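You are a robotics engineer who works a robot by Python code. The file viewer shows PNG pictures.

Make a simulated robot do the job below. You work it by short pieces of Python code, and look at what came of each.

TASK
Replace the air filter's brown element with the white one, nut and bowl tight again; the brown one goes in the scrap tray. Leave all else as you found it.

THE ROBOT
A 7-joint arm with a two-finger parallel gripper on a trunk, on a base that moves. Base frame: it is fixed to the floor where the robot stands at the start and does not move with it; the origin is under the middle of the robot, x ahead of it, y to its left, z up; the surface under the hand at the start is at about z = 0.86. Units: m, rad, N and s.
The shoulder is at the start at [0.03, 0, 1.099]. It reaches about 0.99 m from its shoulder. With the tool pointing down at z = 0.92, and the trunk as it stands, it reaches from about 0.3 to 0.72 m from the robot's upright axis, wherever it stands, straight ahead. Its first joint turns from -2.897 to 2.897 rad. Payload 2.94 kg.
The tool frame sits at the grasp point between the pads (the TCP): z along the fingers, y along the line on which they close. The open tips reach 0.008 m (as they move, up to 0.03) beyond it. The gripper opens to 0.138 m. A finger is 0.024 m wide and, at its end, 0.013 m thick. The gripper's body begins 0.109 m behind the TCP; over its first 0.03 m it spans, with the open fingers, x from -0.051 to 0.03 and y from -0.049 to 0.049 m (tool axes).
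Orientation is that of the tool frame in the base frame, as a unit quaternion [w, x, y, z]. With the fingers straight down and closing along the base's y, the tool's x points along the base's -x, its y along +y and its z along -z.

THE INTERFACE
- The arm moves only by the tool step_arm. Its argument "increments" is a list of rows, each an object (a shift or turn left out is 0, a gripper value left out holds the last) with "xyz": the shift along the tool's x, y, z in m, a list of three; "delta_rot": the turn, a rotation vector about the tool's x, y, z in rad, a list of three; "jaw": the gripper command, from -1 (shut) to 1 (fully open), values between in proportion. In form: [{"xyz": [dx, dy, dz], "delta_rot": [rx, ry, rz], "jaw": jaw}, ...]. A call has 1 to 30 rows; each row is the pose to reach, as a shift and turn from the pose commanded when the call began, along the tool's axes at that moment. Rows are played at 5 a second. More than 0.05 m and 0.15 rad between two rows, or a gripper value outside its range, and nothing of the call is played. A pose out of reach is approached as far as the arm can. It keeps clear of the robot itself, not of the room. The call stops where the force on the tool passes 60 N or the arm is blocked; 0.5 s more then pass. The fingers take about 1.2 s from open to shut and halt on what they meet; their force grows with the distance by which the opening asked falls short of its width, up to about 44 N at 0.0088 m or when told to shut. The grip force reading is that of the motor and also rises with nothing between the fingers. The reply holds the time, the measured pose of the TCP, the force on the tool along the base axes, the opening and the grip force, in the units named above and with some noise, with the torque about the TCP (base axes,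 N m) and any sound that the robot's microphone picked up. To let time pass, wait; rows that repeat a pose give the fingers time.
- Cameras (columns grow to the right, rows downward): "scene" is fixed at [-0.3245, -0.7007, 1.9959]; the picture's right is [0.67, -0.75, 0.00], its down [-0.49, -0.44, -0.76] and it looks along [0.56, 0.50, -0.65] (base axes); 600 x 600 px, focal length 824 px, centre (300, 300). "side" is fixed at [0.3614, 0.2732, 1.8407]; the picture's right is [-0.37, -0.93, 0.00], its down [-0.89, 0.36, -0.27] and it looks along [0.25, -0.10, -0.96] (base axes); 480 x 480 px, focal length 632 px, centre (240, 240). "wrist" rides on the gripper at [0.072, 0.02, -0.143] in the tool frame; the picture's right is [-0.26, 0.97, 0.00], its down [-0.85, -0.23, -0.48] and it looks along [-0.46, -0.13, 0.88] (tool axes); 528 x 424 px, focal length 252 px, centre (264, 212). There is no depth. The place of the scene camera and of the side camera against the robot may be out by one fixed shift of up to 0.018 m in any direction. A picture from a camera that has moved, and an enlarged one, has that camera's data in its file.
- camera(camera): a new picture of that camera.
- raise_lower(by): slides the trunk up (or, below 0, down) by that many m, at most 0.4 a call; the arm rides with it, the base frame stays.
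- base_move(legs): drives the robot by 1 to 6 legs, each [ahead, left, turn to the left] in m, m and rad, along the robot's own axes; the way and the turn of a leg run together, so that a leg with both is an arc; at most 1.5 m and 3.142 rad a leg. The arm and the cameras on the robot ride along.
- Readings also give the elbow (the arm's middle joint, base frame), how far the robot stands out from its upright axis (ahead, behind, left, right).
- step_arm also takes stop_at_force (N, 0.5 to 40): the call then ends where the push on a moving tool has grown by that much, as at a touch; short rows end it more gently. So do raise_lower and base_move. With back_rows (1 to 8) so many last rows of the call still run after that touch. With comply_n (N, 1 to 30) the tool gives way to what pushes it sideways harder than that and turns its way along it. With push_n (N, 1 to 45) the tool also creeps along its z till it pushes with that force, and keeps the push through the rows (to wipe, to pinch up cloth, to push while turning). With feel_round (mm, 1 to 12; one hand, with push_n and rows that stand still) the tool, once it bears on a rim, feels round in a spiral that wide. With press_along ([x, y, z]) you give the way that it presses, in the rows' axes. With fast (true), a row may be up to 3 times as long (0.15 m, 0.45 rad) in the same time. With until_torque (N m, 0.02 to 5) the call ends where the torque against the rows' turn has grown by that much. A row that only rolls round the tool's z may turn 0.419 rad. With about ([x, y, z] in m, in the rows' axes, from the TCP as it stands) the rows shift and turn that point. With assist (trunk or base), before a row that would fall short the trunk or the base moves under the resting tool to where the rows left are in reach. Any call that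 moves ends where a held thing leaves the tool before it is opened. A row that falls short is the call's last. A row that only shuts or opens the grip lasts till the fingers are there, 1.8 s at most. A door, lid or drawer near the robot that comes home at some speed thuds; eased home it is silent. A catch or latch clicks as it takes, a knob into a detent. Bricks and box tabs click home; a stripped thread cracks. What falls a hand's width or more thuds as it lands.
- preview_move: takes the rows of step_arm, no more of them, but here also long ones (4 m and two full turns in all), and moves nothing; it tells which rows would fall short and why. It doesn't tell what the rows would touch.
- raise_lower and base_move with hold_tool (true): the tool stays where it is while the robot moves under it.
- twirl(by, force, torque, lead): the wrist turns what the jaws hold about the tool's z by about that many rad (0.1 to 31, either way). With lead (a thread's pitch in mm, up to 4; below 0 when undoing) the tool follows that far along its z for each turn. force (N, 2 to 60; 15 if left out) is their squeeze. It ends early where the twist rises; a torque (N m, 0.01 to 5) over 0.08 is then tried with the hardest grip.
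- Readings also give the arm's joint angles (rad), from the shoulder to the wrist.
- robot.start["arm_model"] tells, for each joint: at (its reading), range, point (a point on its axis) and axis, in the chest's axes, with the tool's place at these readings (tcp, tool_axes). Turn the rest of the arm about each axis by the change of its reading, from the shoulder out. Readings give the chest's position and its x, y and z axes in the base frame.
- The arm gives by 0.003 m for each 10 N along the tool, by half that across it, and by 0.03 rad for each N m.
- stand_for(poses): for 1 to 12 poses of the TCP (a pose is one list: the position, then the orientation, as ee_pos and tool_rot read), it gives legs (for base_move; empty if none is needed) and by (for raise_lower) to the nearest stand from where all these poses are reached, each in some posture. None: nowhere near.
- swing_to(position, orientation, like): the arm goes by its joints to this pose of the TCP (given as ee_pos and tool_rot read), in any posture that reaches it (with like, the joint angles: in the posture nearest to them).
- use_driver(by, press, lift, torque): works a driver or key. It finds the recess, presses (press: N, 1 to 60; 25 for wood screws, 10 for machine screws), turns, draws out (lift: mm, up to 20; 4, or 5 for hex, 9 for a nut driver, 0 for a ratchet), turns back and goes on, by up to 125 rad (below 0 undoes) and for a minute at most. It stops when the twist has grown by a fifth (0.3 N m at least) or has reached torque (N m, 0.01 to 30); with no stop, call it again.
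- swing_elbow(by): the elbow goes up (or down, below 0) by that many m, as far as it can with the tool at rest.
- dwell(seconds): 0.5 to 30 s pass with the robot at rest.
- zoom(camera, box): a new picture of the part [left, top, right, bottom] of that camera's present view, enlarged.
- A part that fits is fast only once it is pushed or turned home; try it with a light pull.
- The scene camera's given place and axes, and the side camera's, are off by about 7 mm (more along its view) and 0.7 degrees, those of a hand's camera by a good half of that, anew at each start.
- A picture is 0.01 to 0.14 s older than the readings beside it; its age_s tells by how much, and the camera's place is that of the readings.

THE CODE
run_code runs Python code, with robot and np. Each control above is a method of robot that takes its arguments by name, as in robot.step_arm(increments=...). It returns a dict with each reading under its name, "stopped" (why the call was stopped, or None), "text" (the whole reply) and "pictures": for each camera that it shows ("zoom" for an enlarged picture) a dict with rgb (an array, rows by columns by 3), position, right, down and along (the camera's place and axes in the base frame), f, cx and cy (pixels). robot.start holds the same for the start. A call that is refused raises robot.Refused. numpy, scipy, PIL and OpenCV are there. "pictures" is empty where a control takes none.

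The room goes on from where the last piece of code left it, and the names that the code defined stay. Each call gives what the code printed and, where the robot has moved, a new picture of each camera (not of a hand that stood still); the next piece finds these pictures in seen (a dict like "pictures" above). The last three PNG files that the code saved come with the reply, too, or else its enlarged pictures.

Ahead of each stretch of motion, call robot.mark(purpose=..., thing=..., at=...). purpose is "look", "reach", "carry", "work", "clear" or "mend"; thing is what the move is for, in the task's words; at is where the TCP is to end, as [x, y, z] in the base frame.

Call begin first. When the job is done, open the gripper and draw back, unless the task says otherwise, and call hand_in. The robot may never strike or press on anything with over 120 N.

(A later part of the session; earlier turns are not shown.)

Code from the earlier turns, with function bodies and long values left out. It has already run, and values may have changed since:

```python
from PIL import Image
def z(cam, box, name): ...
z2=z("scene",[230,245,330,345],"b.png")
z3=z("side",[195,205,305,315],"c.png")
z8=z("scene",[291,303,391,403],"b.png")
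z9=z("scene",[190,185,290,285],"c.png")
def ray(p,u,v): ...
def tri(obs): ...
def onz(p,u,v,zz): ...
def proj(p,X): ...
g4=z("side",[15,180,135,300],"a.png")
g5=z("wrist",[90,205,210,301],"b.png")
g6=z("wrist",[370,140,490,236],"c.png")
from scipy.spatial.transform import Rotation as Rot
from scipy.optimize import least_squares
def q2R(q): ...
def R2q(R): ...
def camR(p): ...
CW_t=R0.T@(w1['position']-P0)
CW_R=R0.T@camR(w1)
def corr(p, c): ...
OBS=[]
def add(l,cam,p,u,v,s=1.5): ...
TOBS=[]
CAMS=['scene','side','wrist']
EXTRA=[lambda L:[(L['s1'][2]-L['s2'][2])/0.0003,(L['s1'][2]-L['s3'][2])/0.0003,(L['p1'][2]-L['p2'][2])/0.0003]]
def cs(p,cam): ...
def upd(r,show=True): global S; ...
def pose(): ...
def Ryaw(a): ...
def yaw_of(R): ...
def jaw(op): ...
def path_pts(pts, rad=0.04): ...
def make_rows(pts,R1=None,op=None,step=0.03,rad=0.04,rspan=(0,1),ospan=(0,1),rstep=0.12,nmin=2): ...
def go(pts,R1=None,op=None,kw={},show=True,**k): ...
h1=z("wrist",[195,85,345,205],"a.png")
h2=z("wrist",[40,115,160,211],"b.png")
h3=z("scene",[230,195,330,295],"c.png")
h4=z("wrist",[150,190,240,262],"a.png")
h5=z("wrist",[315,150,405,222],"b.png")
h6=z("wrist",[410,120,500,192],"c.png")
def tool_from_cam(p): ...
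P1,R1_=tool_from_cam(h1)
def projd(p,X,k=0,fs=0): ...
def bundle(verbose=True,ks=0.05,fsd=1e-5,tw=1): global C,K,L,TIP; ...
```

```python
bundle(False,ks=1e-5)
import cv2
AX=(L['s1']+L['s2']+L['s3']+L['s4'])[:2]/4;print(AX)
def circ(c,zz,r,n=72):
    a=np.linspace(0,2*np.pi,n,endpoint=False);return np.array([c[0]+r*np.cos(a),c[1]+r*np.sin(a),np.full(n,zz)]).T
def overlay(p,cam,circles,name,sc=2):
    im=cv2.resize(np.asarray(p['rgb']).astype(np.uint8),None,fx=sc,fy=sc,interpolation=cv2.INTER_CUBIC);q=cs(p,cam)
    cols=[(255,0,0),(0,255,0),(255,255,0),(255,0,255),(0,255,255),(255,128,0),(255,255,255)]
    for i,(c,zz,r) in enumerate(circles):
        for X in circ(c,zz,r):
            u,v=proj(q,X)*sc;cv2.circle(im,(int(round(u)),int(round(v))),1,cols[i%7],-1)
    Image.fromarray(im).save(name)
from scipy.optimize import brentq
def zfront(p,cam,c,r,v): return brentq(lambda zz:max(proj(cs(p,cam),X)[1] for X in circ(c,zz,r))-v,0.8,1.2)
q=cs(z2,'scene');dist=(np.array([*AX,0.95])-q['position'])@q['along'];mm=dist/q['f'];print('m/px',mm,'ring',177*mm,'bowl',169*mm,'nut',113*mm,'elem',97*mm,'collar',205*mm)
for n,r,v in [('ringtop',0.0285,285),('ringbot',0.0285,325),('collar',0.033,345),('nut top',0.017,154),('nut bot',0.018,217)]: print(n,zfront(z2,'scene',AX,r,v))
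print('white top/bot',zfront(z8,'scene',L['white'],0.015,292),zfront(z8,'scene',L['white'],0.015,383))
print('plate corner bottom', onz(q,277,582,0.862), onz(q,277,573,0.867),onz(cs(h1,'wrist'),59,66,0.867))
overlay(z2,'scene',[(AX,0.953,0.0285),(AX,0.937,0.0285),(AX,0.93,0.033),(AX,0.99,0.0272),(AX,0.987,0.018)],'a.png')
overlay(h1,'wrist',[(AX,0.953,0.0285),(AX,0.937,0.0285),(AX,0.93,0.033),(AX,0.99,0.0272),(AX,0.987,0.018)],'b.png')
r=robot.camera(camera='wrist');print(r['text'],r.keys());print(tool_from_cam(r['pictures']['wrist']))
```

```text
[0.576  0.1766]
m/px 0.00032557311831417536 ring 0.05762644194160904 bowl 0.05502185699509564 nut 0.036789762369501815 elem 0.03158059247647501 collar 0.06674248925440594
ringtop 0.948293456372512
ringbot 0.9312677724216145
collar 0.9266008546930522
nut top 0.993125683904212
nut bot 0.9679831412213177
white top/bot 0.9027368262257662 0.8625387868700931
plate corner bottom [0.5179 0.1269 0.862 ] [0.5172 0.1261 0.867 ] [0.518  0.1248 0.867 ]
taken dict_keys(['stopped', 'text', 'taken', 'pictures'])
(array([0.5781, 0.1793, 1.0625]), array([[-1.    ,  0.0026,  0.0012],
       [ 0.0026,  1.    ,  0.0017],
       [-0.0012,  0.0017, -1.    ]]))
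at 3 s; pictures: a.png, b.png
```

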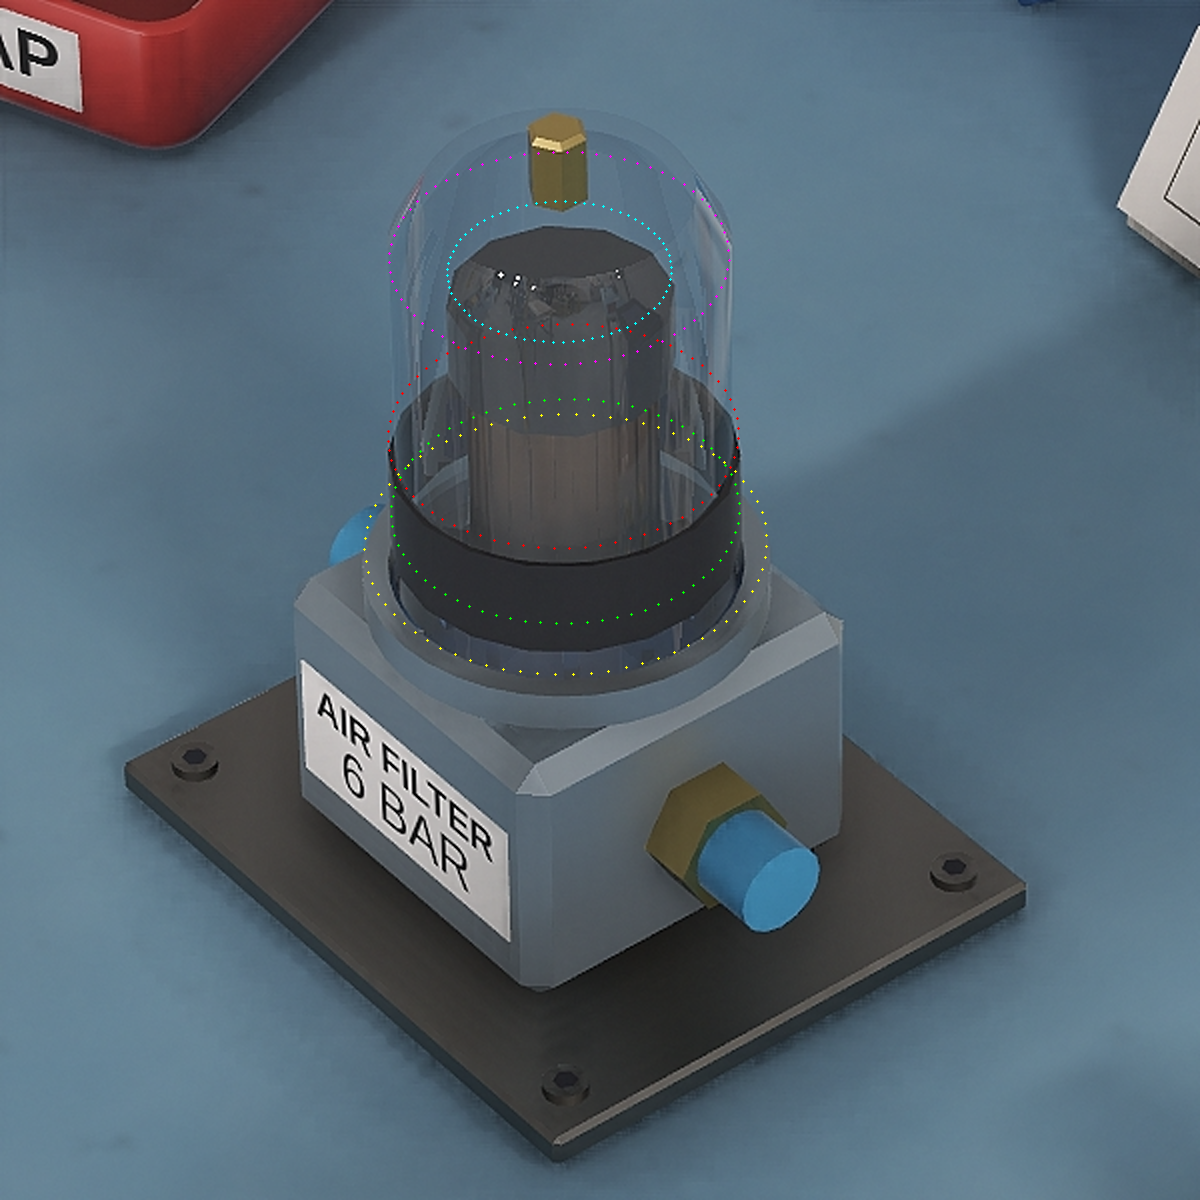

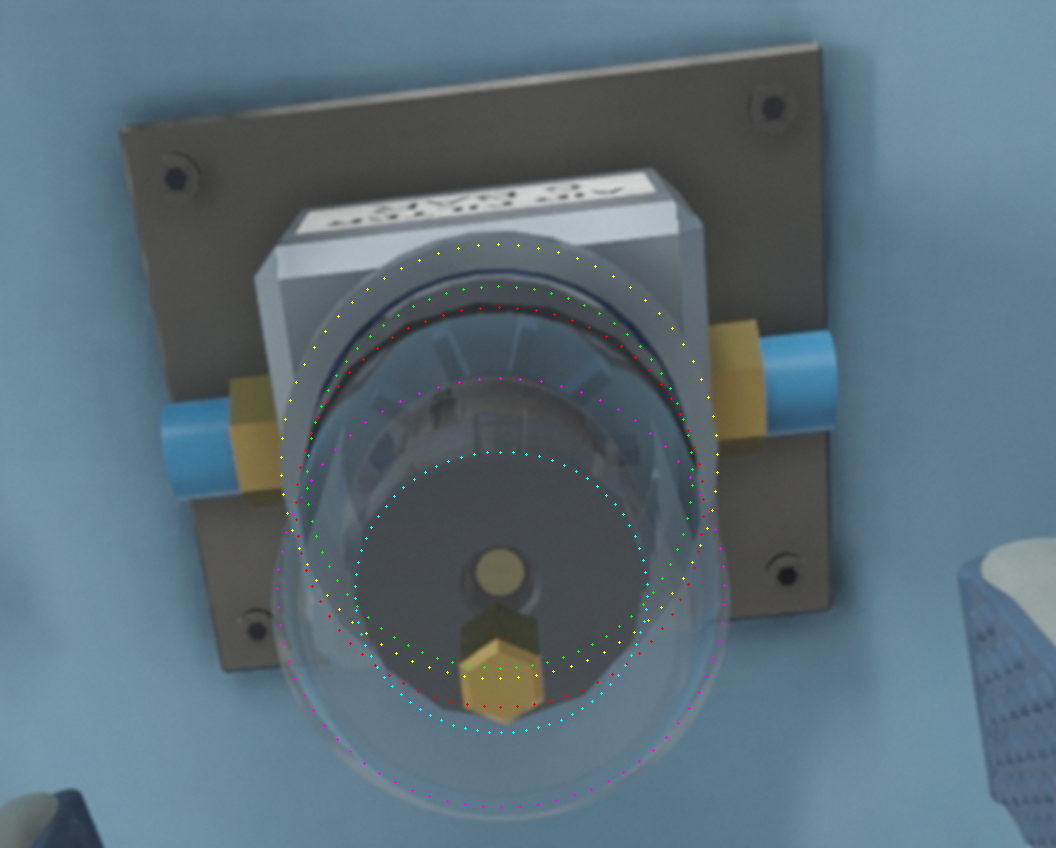

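```python
def pose():
    return tool_from_cam(robot.camera(camera='wrist')['pictures']['wrist'])
def brief(r):
    print({k:r[k] for k in r if k in('stopped','clock','ee_pos','wrist_force','torque','opening','grasp_force') or 'mean' in k or 'sound' in k},'yaw',round(yaw_of(q2R(r['tool_rot'])),3))
tgt=[*AX,0.980]
robot.mark(purpose="reach",thing="bowl",at=[float(t) for t in tgt])
go([[*AX,1.03],tgt],Ryaw(0),0.072,step=0.02,rad=0.01)
print(pose())
i1=z("scene",[225,215,335,325],"a.png")
```

```text
clock: 4.4
ee_pos: [0.5771, 0.1782, 0.9817]
tool_rot: [-0.001, -0.003, 1.0, 0.0]
wrist_force: [-0.7, -0.4, -1.0]
torque: [0.0, -0.01, 0.02]
opening: 0.0728
grasp_force: 0.1
joint angles: [-0.438, 0.649, -0.195, 1.354, 0.131, 1.154, 0.223]
elbow: [0.2531, 0.0976, 1.3651]
joints allow a turn about the tool's z of: [3.142, -3.84]
trunk travel left (down, up): [-0.319, 0.134]
robot x, y, heading: [0.0002, 0.0006, -0.004]
stands out: [0.629, 0.283, 0.283, 0.283]
chest position: [-0.0005, 0.0001, 1.0989]
chest axes: [[1.0, 0.0, 0.0], [0.0, 1.0, 0.0], [0.0, 0.0, 1.0]]
(array([0.5758, 0.1774, 0.9816]), array([[-1.    , -0.0053, -0.0029],
       [-0.0053,  1.    ,  0.0022],
       [ 0.0028,  0.0022, -1.    ]]))
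at 4 s; pictures: scene, wrist, side, a.png
```

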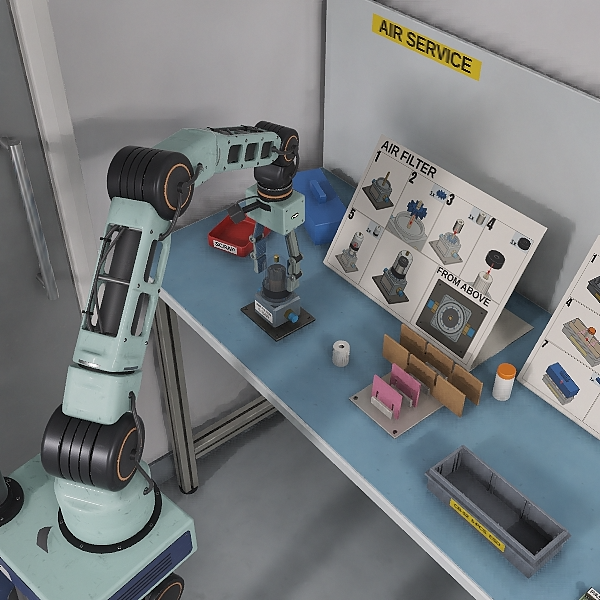

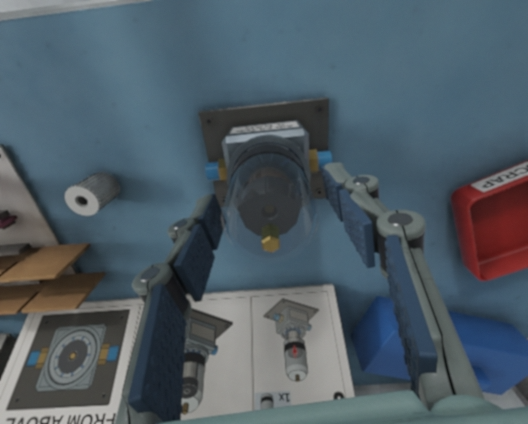

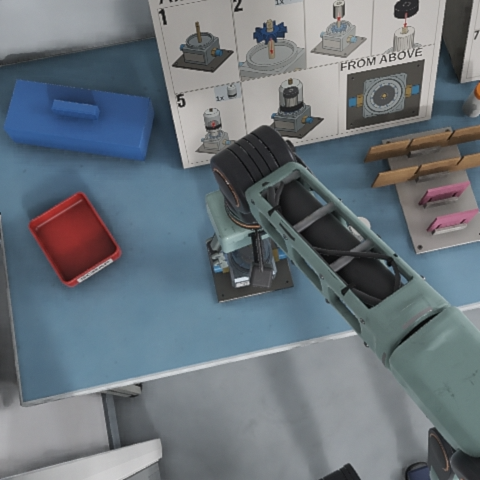

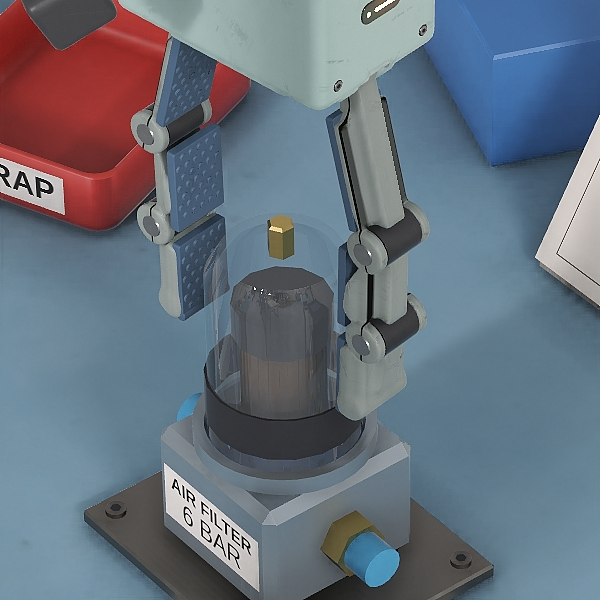

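```python
P2,R2_=pose()
i2=z("wrist",[170,90,380,259],"a.png")
i3=z("wrist",[50,155,140,227],"b.png")
for n in ['hex','rod','s1','s2','s3','s4']: print(n,proj(cs(i2,'wrist'),L[n]))
print(proj(cs(i3,'wrist'),L['white']))
for sx in(1,-1):
    for sy in (1,-1):
        X=P2+R2_@np.array([sx*0.0119,sy*(0.0364+0.0005),0.0235]);print(sx,sy,proj(cs(i2,'wrist'),X),proj(cs(i1,'scene'),X))
Image.fromarray(cv2.resize(i2['rgb'],None,fx=2,fy=2,interpolation=cv2.INTER_CUBIC)).save('a.png')
```

```text
hex [256.049  391.1694]
rod [252.1623 300.0737]
s1 [100.0822  81.1297]
s2 [377.4706  51.7357]
s3 [138.309  279.9323]
s4 [376.689  258.2047]
[191.6214 277.7132]
1 1 [380.6695 192.3291] [182.7508 321.5683]
1 -1 [112.6955 260.5492] [334.9912 409.7964]
-1 1 [394.457  272.7162] [228.0398 290.5897]
-1 -1 [141.574  332.7368] [380.0326 377.3557]
at 4 s; pictures: b.png, a.png
```

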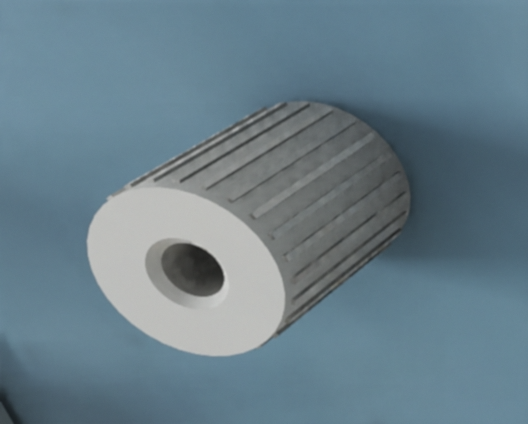

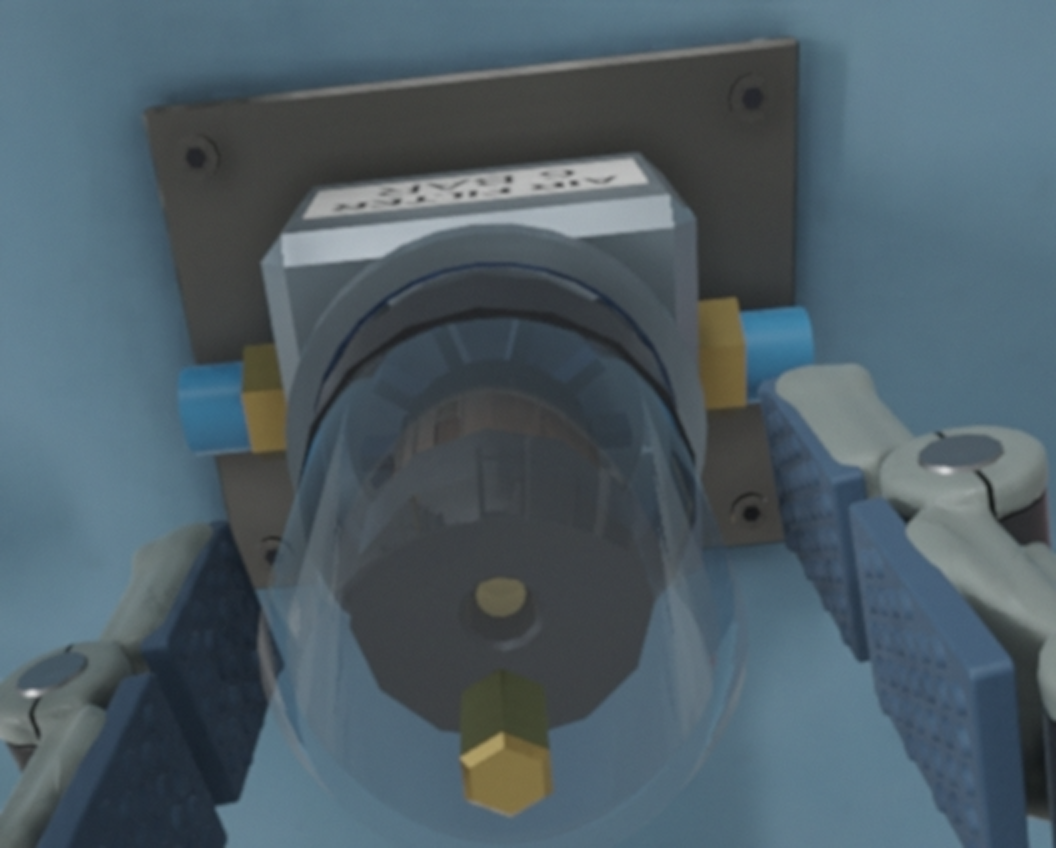

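```python
add('hex','wrist',i2,253,388);add('s1','wrist',i2,98,79);add('s2','wrist',i2,376,49);add('s4','wrist',i2,375.5,256.5);add('white','wrist',i3,184,273)
bundle(ks=1e-5)
AX=(L['s1']+L['s2']+L['s3']+L['s4'])[:2]/4;print(AX)
b0=z("scene",[230,245,330,345],"a.png")
robot.mark(purpose="work",thing="bowl",at=[float(AX[0]),float(AX[1]),0.984])
r=upd(robot.twirl(by=-6.28,force=25,torque=2.0,lead=-2.5))
b1=z("scene",[230,245,330,345],"b.png")
```

```text
cost 24.25459117727323 g [0.0119 0.0007] {0.0843: np.float64(0.021775031014309613), 0.1378: np.float64(0.0036278005498761607)}
scene [-0.0112 -0.0029  0.0221 -0.0047  0.0013  0.0024] [0. 0.]
side [-0.0061 -0.002   0.0067 -0.0024  0.001  -0.008 ] [0. 0.]
wrist [-0.0037 -0.0024  0.0079  0.0042 -0.0059 -0.0003] [-0. -0.]
hex [0.5754 0.1764 1.0152] [0.0006 0.0002 0.0018]
lBL [0.6436 0.4333 0.8693] [0.001  0.0013 0.0027]
lBR [0.6573 0.3744 0.8687] [0.0011 0.0011 0.0027]
lTL [0.644  0.4332 0.8864] [0.001  0.0013 0.0026]
lTR [0.657  0.3741 0.887 ] [0.0011 0.0011 0.0026]
p1 [ 0.5009 -0.0851  0.8695] [0.0008 0.0007 0.0019]
p2 [ 0.4843 -0.1858  0.8695] [0.001  0.0008 0.0019]
rod [0.5753 0.1764 0.9773] [0.0007 0.0004 0.0028]
s1 [0.5262 0.1324 0.8699] [0.0006 0.0004 0.0019]
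s2 [0.5427 0.2335 0.8698] [0.0006 0.0004 0.0019]
s3 [0.6075 0.1191 0.8699] [0.0007 0.0004 0.0019]
s4 [0.6239 0.2202 0.8698] [0.0007 0.0004 0.0019]
white [ 0.5593 -0.0015  0.9033] [0.0006 0.0005 0.0018]
[('white', 'wrist', [-1.6, -0.6])]
[0.5751 0.1763]
clock: 16.4
ee_pos: [0.5765, 0.1764, 0.9864]
tool_rot: [0.0, 1.0, -0.001, 0.002]
wrist_force: [1.4, 0.6, -0.5]
mean force: [-0.02, 0.23, -1.91]
torque: [0.04, -0.03, -0.02]
opening: 0.0668
grasp_force: 0.1
joint angles: [0.028, 0.689, 0.545, 1.36, -0.365, 1.187, -2.592]
elbow: [0.2811, 0.0117, 1.355]
trunk travel left (down, up): [-0.319, 0.134]
robot x, y, heading: [0.0002, 0.0006, -0.004]
stands out: [0.673, 0.283, 0.283, 0.283]
chest position: [-0.0005, 0.0001, 1.0989]
chest axes: [[1.0, 0.0, 0.0], [0.0, 1.0, 0.0], [0.0, 0.0, 1.0]]
fingers rolled: -6.283
strokes: 3
at 16 s; pictures: scene, wrist, side, a.png, b.png
```

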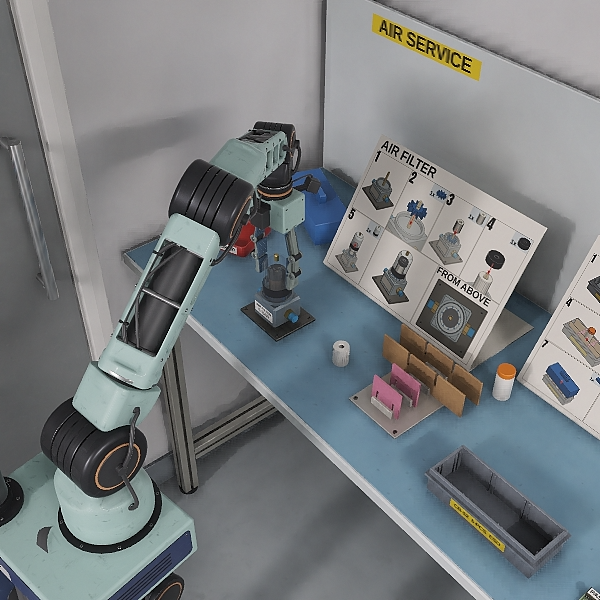

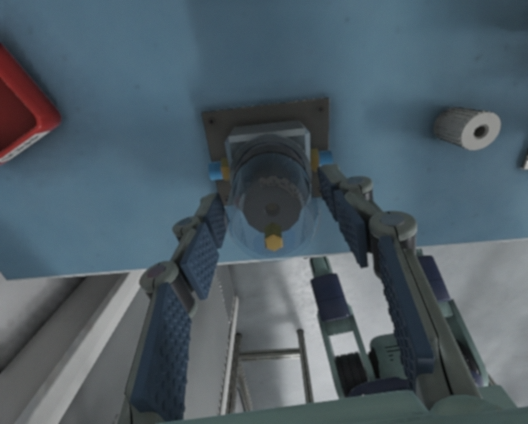

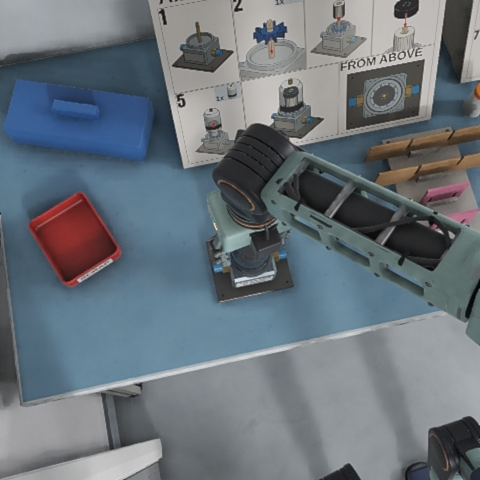

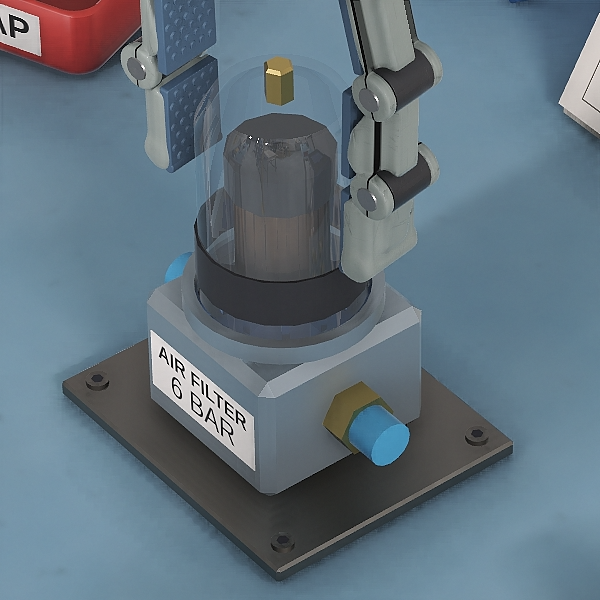

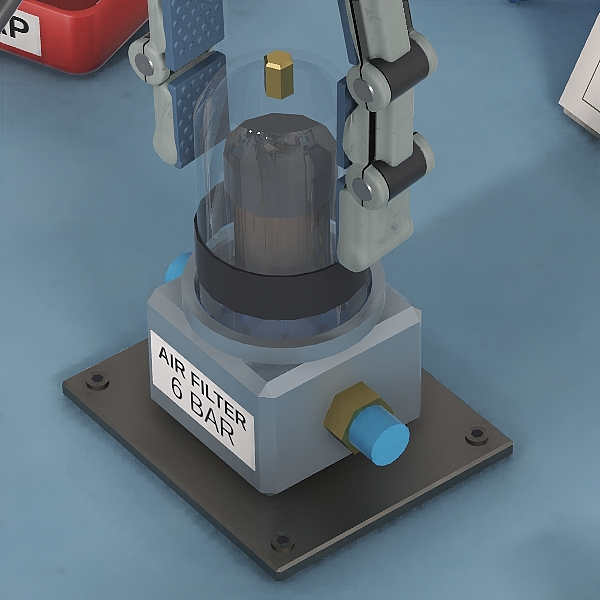

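```python
P3,R3_=pose();print(P3,R3_)
j2=z("wrist",[170,90,380,259],"a.png")
j3=z("wrist",[425,95,515,167],"b.png")
for n in ['hex','rod','s1','s2','s3','s4']: print(n,proj(cs(j2,'wrist'),L[n]))
print(proj(cs(j3,'wrist'),L['white']))
def big(p,name,sc=2): Image.fromarray(cv2.resize(p['rgb'],None,fx=sc,fy=sc,interpolation=cv2.INTER_CUBIC)).save(name)
big(j2,'a.png')
def shift(pa,pb,box,m=25):
    x0,y0,x1,y1=box;A=cv2.resize(pa['rgb'][y0:y1,x0:x1],None,fx=4,fy=4,interpolation=cv2.INTER_CUBIC);B=cv2.resize(pb['rgb'][y0-m:y1+m,x0-m:x1+m],None,fx=4,fy=4,interpolation=cv2.INTER_CUBIC)
    res=cv2.matchTemplate(B,A,cv2.TM_CCOEFF_NORMED);_,mx,_,loc=cv2.minMaxLoc(res);return loc[0]/4-m,loc[1]/4-m,mx
print(shift(b0,b1,(258,50,300,110)),shift(b0,b1,(230,268,330,298)))
Image.fromarray(cv2.resize(np.hstack([b0['rgb'][40:120,240:320],b1['rgb'][40:120,240:320]]),None,fx=6,fy=6,interpolation=cv2.INTER_CUBIC)).save('c.png')
```

```text
[0.5768 0.1757 0.9868] [[ 1.     -0.0008  0.0033]
 [-0.0008 -1.     -0.001 ]
 [ 0.0033  0.001  -1.    ]]
hex [257.0512 380.1178]
rod [253.825  295.9468]
s1 [376.8652 256.8166]
s2 [143.3481 278.7632]
s3 [376.0457  54.3686]
s4 [105.4907  85.0878]
[318.4456 234.5675]
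(0.0, -6.25, 0.9814944863319397) (0.0, -6.0, 0.9843762516975403)
at 16 s; pictures: b.png, a.png, c.png
```

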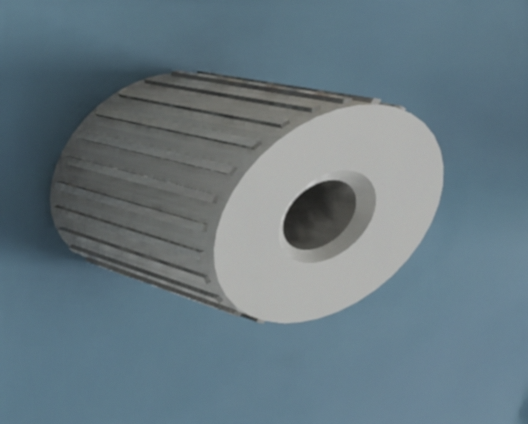

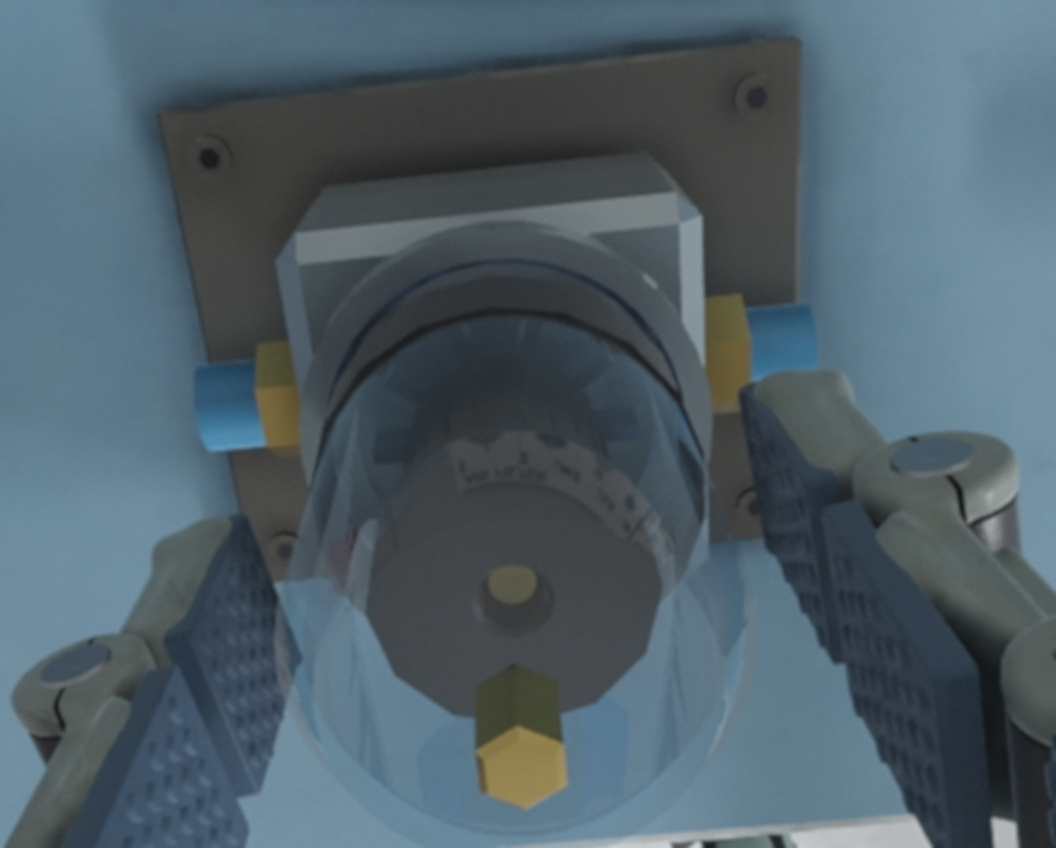

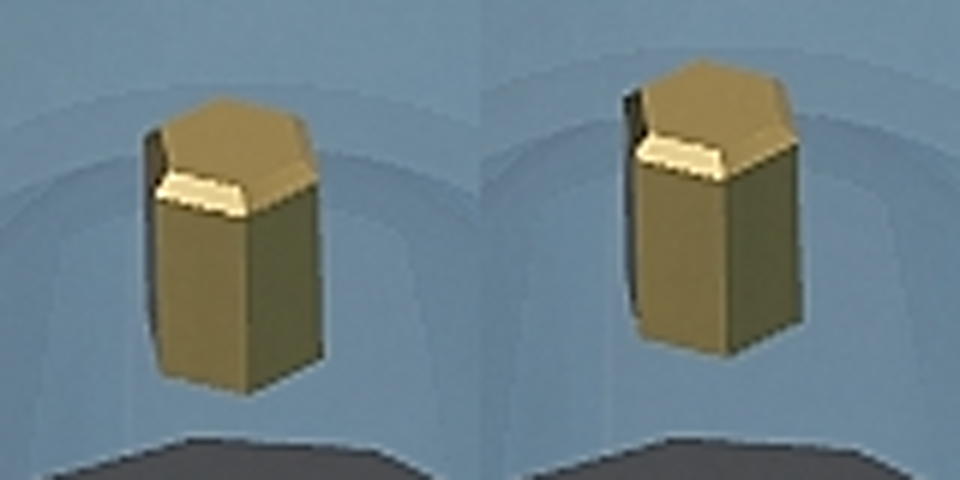

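```python
add('s4','wrist',j2,104.7,79.3);add('s3','wrist',j2,378.3,48.5);add('s2','wrist',j2,142.3,275.7,2);add('white','wrist',j3,327.5,217)
add('hex2','wrist',j2,261,384);add('hex2','scene',b1,279,59)
EXTRA.append(lambda L:list((L['hex2']-L['hex']-[0,0,0.0025])/0.0003))
bundle(ks=1e-5)
AX=(L['s1']+L['s2']+L['s3']+L['s4'])[:2]/4;print(AX)
robot.mark(purpose="work",thing="bowl",at=[float(AX[0]),float(AX[1]),0.993])
r=upd(robot.twirl(by=-19,force=25,torque=1.0,lead=-2.5))
b2=z("scene",[230,245,330,345],"b.png");print(pose())
```

```text
cost 29.638050042871953 g [0.0118 0.    ] {0.0843: np.float64(0.020710132568720174), 0.1378: np.float64(0.003070630143882868)}
scene [-0.0128 -0.0042  0.0197 -0.0055  0.0029  0.0012] [0. 0.]
side [-0.0057 -0.0015  0.008  -0.0011  0.0005 -0.0088] [0. 0.]
wrist [-0.0038 -0.0022  0.0093  0.0032 -0.0058 -0.001 ] [ 0. -0.]
hex [0.576 0.176 1.015] [0.0002 0.0002 0.0017]
hex2 [0.5759 0.1758 1.0176] [0.0003 0.0002 0.0017]
lBL [0.6445 0.4328 0.8684] [0.0009 0.0013 0.0025]
lBR [0.6581 0.3739 0.8679] [0.0009 0.001  0.0026]
lTL [0.6448 0.4328 0.8855] [0.0009 0.0013 0.0025]
lTR [0.6578 0.3736 0.8863] [0.0009 0.001  0.0025]
p1 [ 0.5022 -0.0856  0.8684] [0.0005 0.0005 0.0018]
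p2 [ 0.4857 -0.1863  0.8684] [0.0007 0.0006 0.0018]
rod [0.5759 0.1761 0.9775] [0.0005 0.0003 0.0026]
s1 [0.5272 0.132  0.8691] [0.0003 0.0003 0.0018]
s2 [0.5437 0.233  0.8691] [0.0003 0.0003 0.0018]
s3 [0.6084 0.1186 0.8692] [0.0003 0.0003 0.0018]
s4 [0.6248 0.2199 0.8691] [0.0003 0.0003 0.0018]
white [ 0.5605 -0.002   0.9023] [0.0003 0.0003 0.0017]
[('hex', 'wrist', [-1.4, -0.4]), ('white', 'wrist', [-1.6, -0.4])]
[0.576  0.1759]
clock: 33.2
ee_pos: [0.5767, 0.177, 0.9941]
tool_rot: [-0.002, 0.984, 0.177, 0.0]
wrist_force: [0.2, 0.5, -0.7]
torque: [-0.01, -0.02, 0.02]
opening: 0.054
grasp_force: 42.7
joint angles: [0.103, 0.719, 0.677, 1.344, -0.45, 1.234, -2.896]
elbow: [0.2893, -0.0066, 1.3532]
trunk travel left (down, up): [-0.319, 0.134]
robot x, y, heading: [0.0002, 0.0006, -0.004]
stands out: [0.674, 0.283, 0.283, 0.283]
chest position: [-0.0005, 0.0001, 1.0989]
chest axes: [[1.0, 0.0, -0.0001], [0.0, 1.0, 0.0], [0.0001, 0.0, 1.0]]
fingers rolled: -6.632
strokes: 3
stopped: it has come off its thread and is still held
(array([0.5754, 0.1758, 0.9952]), array([[ 0.9368,  0.3498, -0.0022],
       [ 0.3498, -0.9368, -0.0006],
       [-0.0023, -0.0002, -1.    ]]))
at 33 s; pictures: scene, wrist, side, b.png
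```

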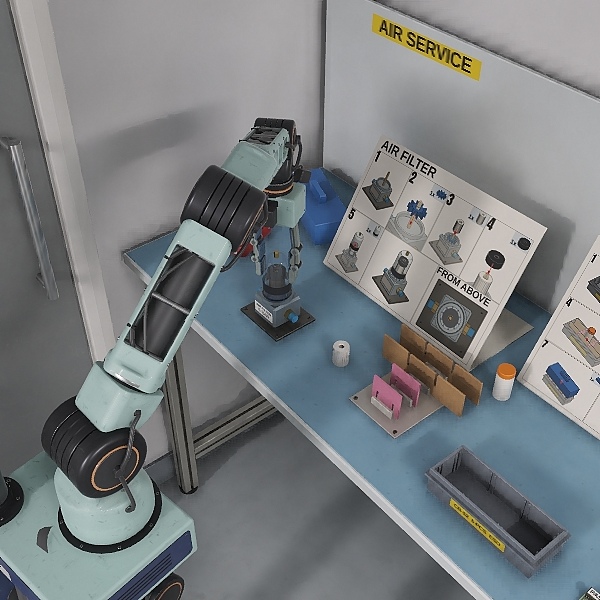

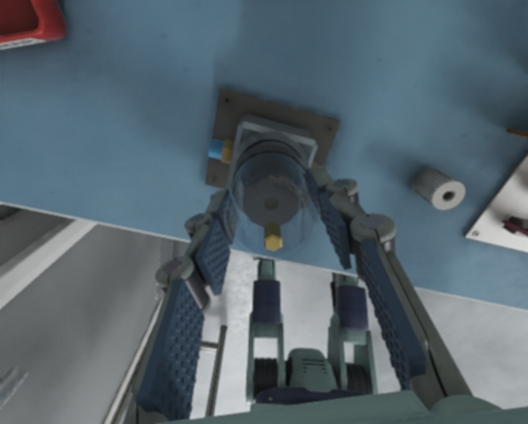

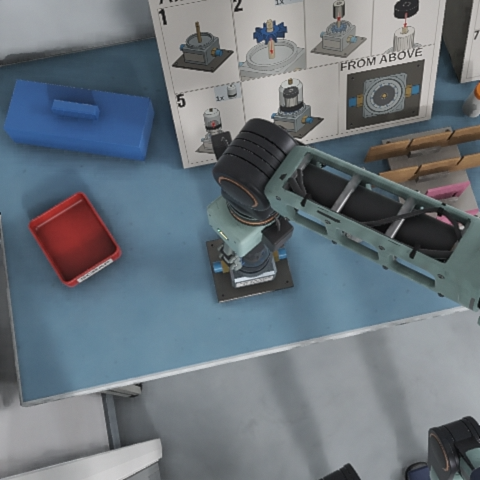

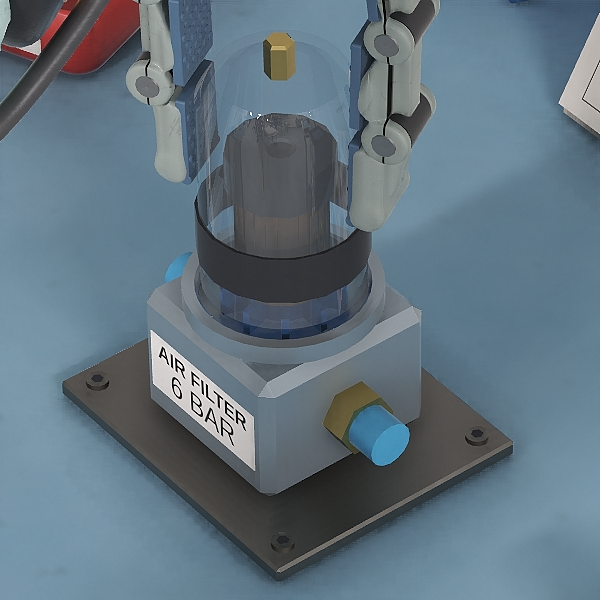

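```python
Pb,Rb=pose()
print('rim',zfront(b2,'scene',AX,0.027,340))
BOWL=np.array([0.545,0.315])
tgt=[*BOWL,0.955]
rows=make_rows([[*AX,1.085],[*BOWL,1.085],tgt],Ryaw(1.75),None,step=0.03,rad=[0.022,0.07],rspan=(0.15,0.95),rstep=0.145)
print(len(rows),robot.preview_move(increments=rows)['text'],rows[-1])
robot.mark(purpose="carry",thing="bowl",at=[0.545,0.315,0.93])
upd(robot.step_arm(increments=rows));print(pose())
k1=z("scene",[170,215,270,315],"a.png")
k2=z("wrist",[170,90,380,259],"b.png")
```

```text
rim 0.9226098702158423
21 every row is in reach {'xyz': [0.020295417809766868, -0.1410422044516428, 0.0401817098158878], 'delta_rot': [0.0018659962769374304, 0.001791893019168952, 1.748937232820178]}
clock: 37.8
ee_pos: [0.5459, 0.3142, 0.9517]
tool_rot: [-0.002, 0.768, -0.641, 0.0]
wrist_force: [0.1, 0.5, -1.3]
torque: [0.0, 0.01, -0.01]
opening: 0.054
grasp_force: 42.4
joint angles: [-0.353, 0.777, 0.335, 1.244, -0.253, 1.159, -1.052]
elbow: [0.2833, 0.1029, 1.3343]
joints allow a turn about the tool's z of: [4.538, -2.269]
trunk travel left (down, up): [-0.319, 0.134]
robot x, y, heading: [0.0002, 0.0006, -0.004]
stands out: [0.598, 0.283, 0.368, 0.283]
chest position: [-0.0004, 0.0001, 1.0989]
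chest axes: [[1.0, 0.0, -0.0001], [0.0, 1.0, 0.0], [0.0001, 0.0, 1.0]]
(array([0.5453, 0.314 , 0.9529]), array([[ 0.1791, -0.9838,  0.0003],
       [-0.9838, -0.1791,  0.002 ],
       [-0.0019, -0.0007, -1.    ]]))
at 38 s; pictures: scene, wrist, side, a.png, b.png
```

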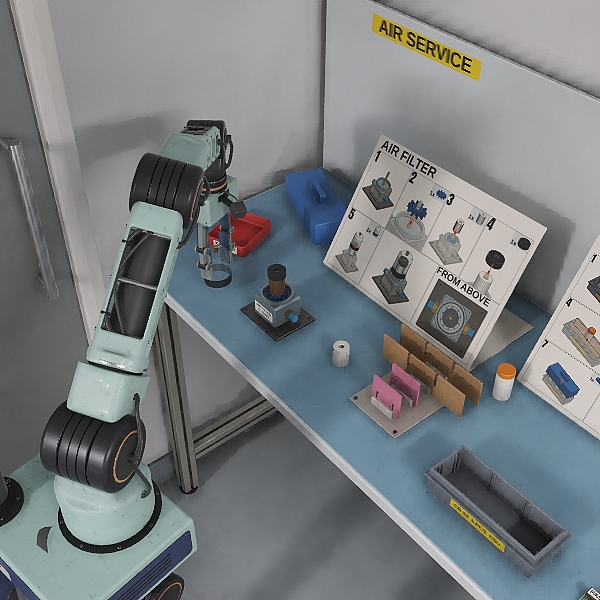

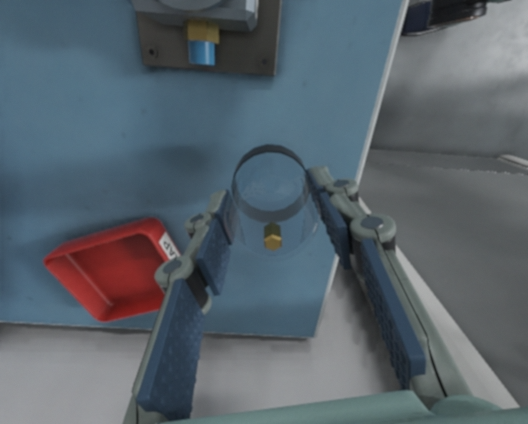

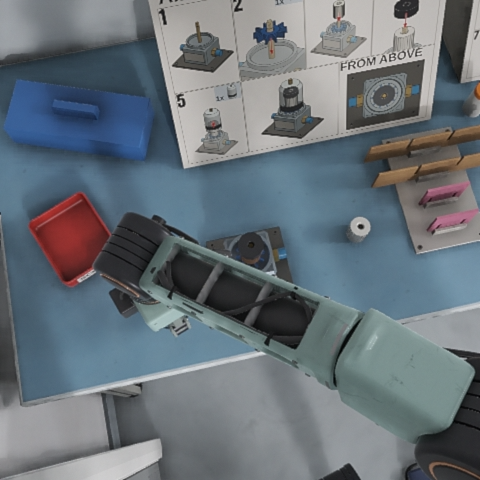

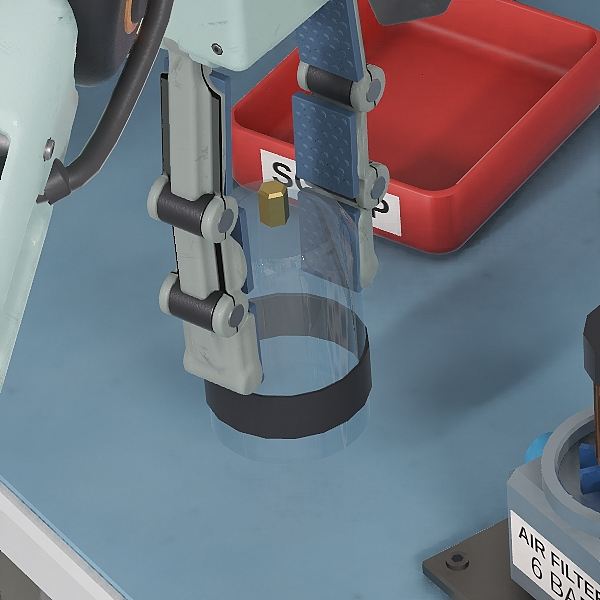

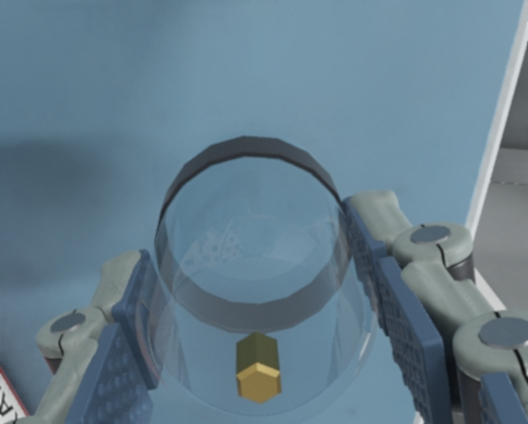

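```python
def line(d,n,jw=None,rot=None):
    P,R=pose();rows=[]
    for i in range(1,n+1):
        row={'xyz':(R.T@np.array(d,float)*i/n).tolist()}
        if jw is not None: row['jaw']=jw
        if rot is not None: row['delta_rot']=(np.array(rot)*i/n).tolist()
        rows.append(row)
    return rows
def steps(dzs,dxy=(0,0)):
    P,R=pose();return [{'xyz':(R.T@np.array([dxy[0],dxy[1],-d])).tolist()} for d in dzs]
print('rim',zfront(k1,'scene',pose()[0],0.027,461))
r=upd(robot.step_arm(increments=steps([.005,.01,.015,.019,.022,.024,.026,.028,.030,.032,.034,.036,.038]),stop_at_force=4))
print(pose())
k3=z("scene",[170,215,270,315],"a.png")
k4=z("scene",[230,245,330,345],"b.png");big(k4,'b.png')
```

```text
rim 0.8888147793795864
clock: 40.3
ee_pos: [0.5472, 0.3151, 0.9281]
tool_rot: [-0.002, 0.768, -0.641, 0.001]
wrist_force: [0.4, 0.8, 0.4]
torque: [0.0, -0.01, -0.02]
opening: 0.054
grasp_force: 42.1
joint angles: [-0.354, 0.805, 0.328, 1.269, -0.262, 1.107, -1.045]
elbow: [0.2926, 0.1093, 1.3236]
joints allow a turn about the tool's z of: [4.538, -2.269]
trunk travel left (down, up): [-0.319, 0.134]
robot x, y, heading: [0.0002, 0.0006, -0.004]
stands out: [0.599, 0.283, 0.368, 0.283]
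chest position: [-0.0005, 0.0001, 1.0988]
chest axes: [[1.0, 0.0, 0.0], [0.0, 1.0, 0.0], [0.0, 0.0, 1.0]]
stopped in row 10: the force on the tool changed by as much as was asked; the commanded pose now lies on the row's line, as far along as the tool got
(array([0.5459, 0.3146, 0.9281]), array([[ 0.181 , -0.9835,  0.0001],
       [-0.9835, -0.181 ,  0.0035],
       [-0.0034, -0.0008, -1.    ]]))
at 40 s; pictures: scene, wrist, side, a.png, b.png
```

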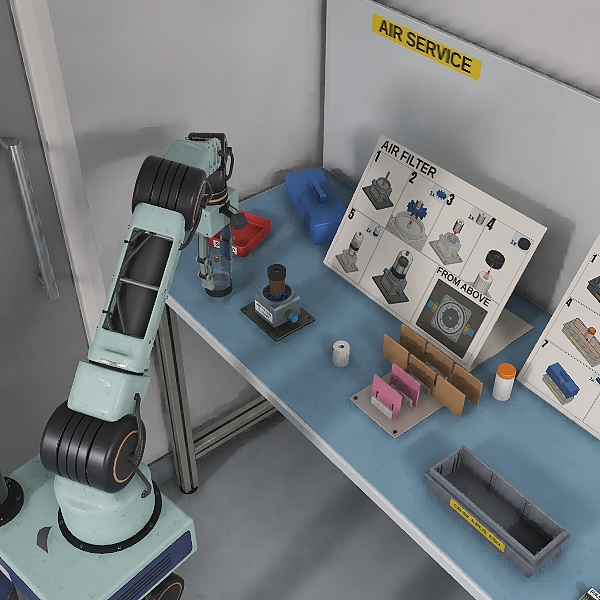

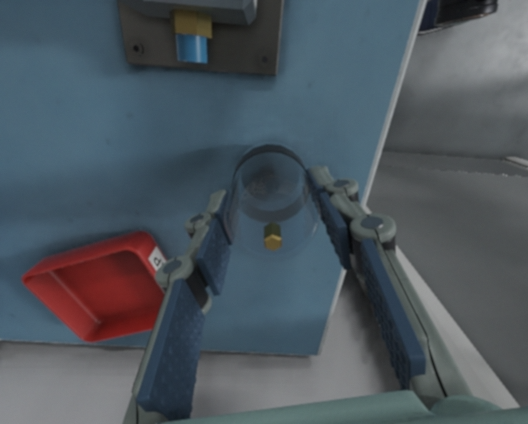

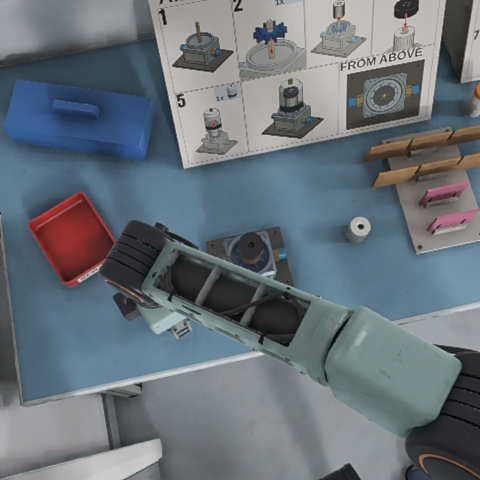

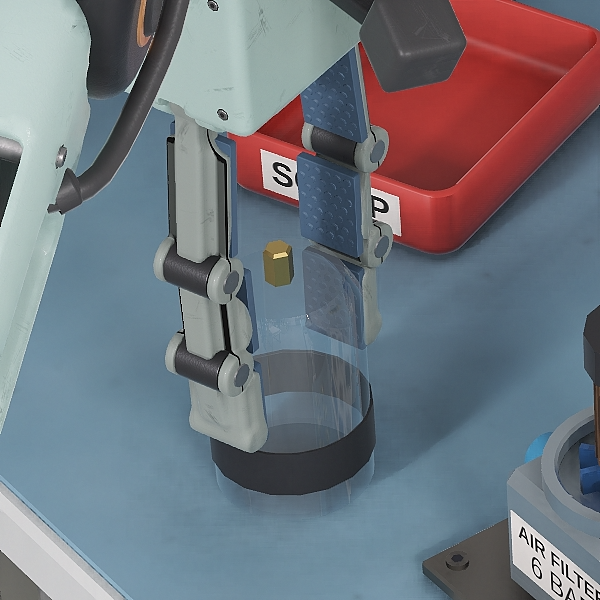

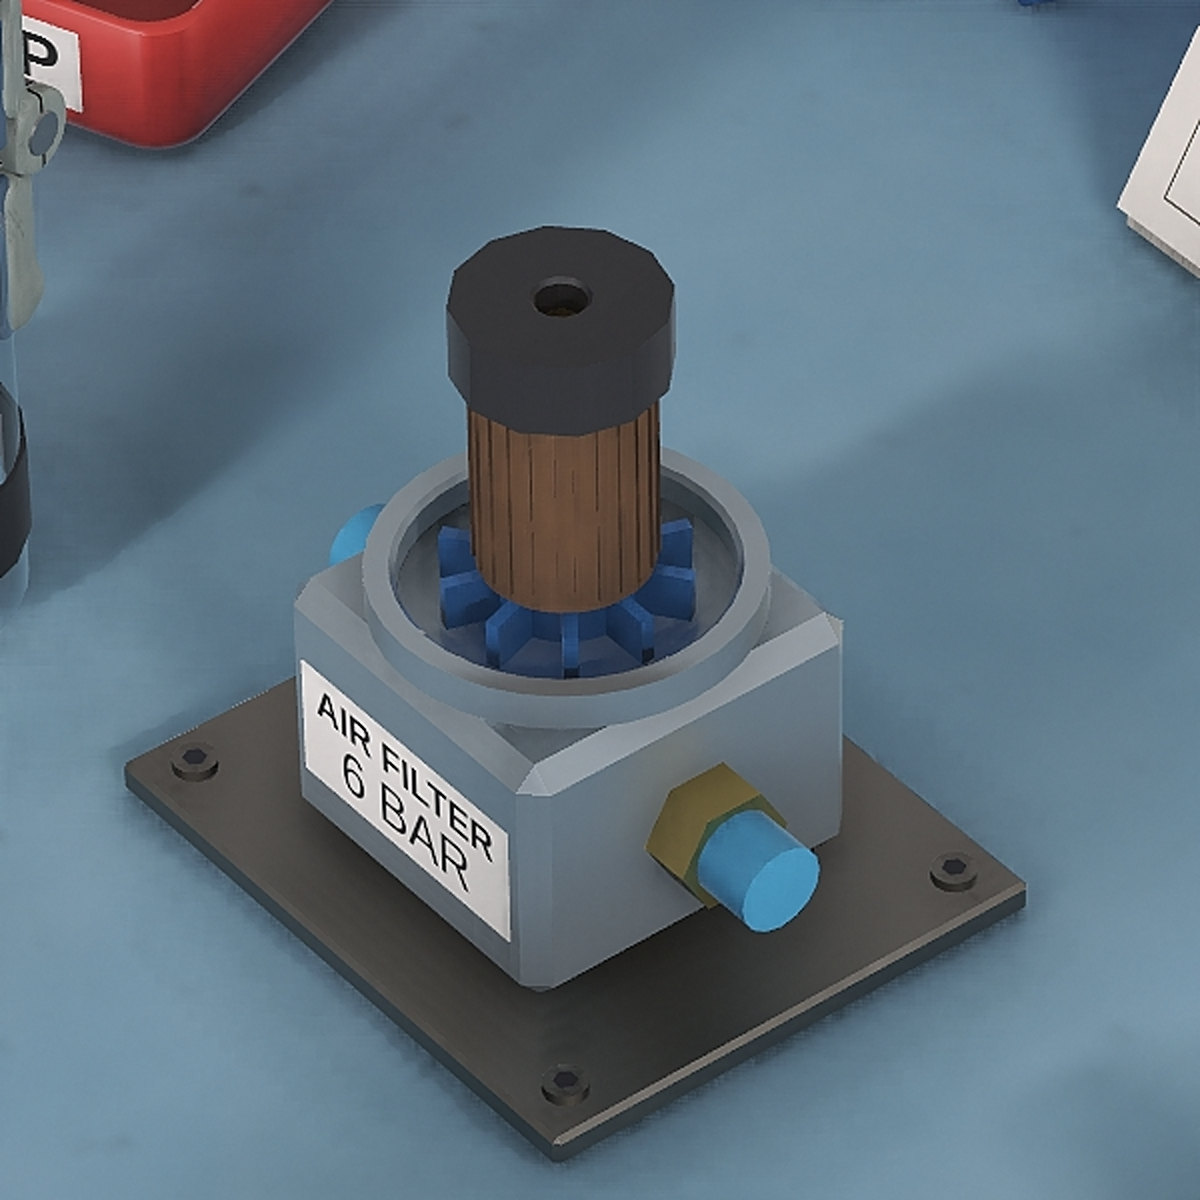

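```python
PBOWL,RBOWL=pose()
q=cs(k4,'scene')
zt=brentq(lambda zz:proj(q,[*AX,zz])[1]-296/2,0.9,1.1);print('nut top',zt,proj(q,[*AX,zt])*2)
for u,v in [(549,226),(608,230),(655,252),(675,287),(447,306),(455,271),(491,240)]:
    d=onz(q,u/2,v/2,zt)[:2]-AX;print(np.linalg.norm(d),np.degrees(np.arctan2(d[1],d[0]))%30)
print('nut bot',zfront(k4,'scene',AX,0.0186,436/2),'el bot',zfront(k4,'scene',AX,0.015,613/2),'collar',zfront(k4,'scene',AX,0.033,696/2))
def tipz(p,u,v,sy,op):
    P,R=tool_from_cam(p);q=cs(p,'wrist')
    s=least_squares(lambda x:proj(q,P+R@np.array([0.0118,x[0],x[1]]))-[u,v],[sy*op/2,0.02]);return s.x
print(tipz(k2,343,199,1,0.054),tipz(k2,148,250,-1,0.054))
print(tipz(j2,370,194,1,0.0668),tipz(j2,123,258,-1,0.0668))
print(tipz(i2,379.5,192,1,0.0728),tipz(i2,113,261,-1,0.0728))
print(tipz(h5,94,94,1,0.0843),tipz(h4,329,41,-1,0.0843))
print(tipz(g6,73,103,1,0.1378),tipz(g5,311,63,-1,0.1378))
k5=z("side",[215,210,295,290],"a.png")
```

```text
nut top 0.9812359756831324 [560.2491 296.    ]
0.018054655984906878 18.827074454851008
0.01841150597574006 18.135751853777773
0.018761354326128195 18.28646069020535
0.01853481221227064 18.476115215954316
0.018410098546346954 20.01310480033439
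0.018297303275754972 21.587090124321477
0.01838251590626977 20.70121447986753
nut bot 0.9673894286463887 el bot 0.9266616050091396 collar 0.9244200996800493
[0.027  0.0249] [-0.0267  0.0239]
[0.0338 0.0235] [-0.0337  0.0227]
[0.0362 0.0232] [-0.0365  0.0224]
[0.0419 0.0199] [-0.0426  0.0213]
[0.0689 0.0027] [-0.069   0.0029]
at 40 s; pictures: a.png
```

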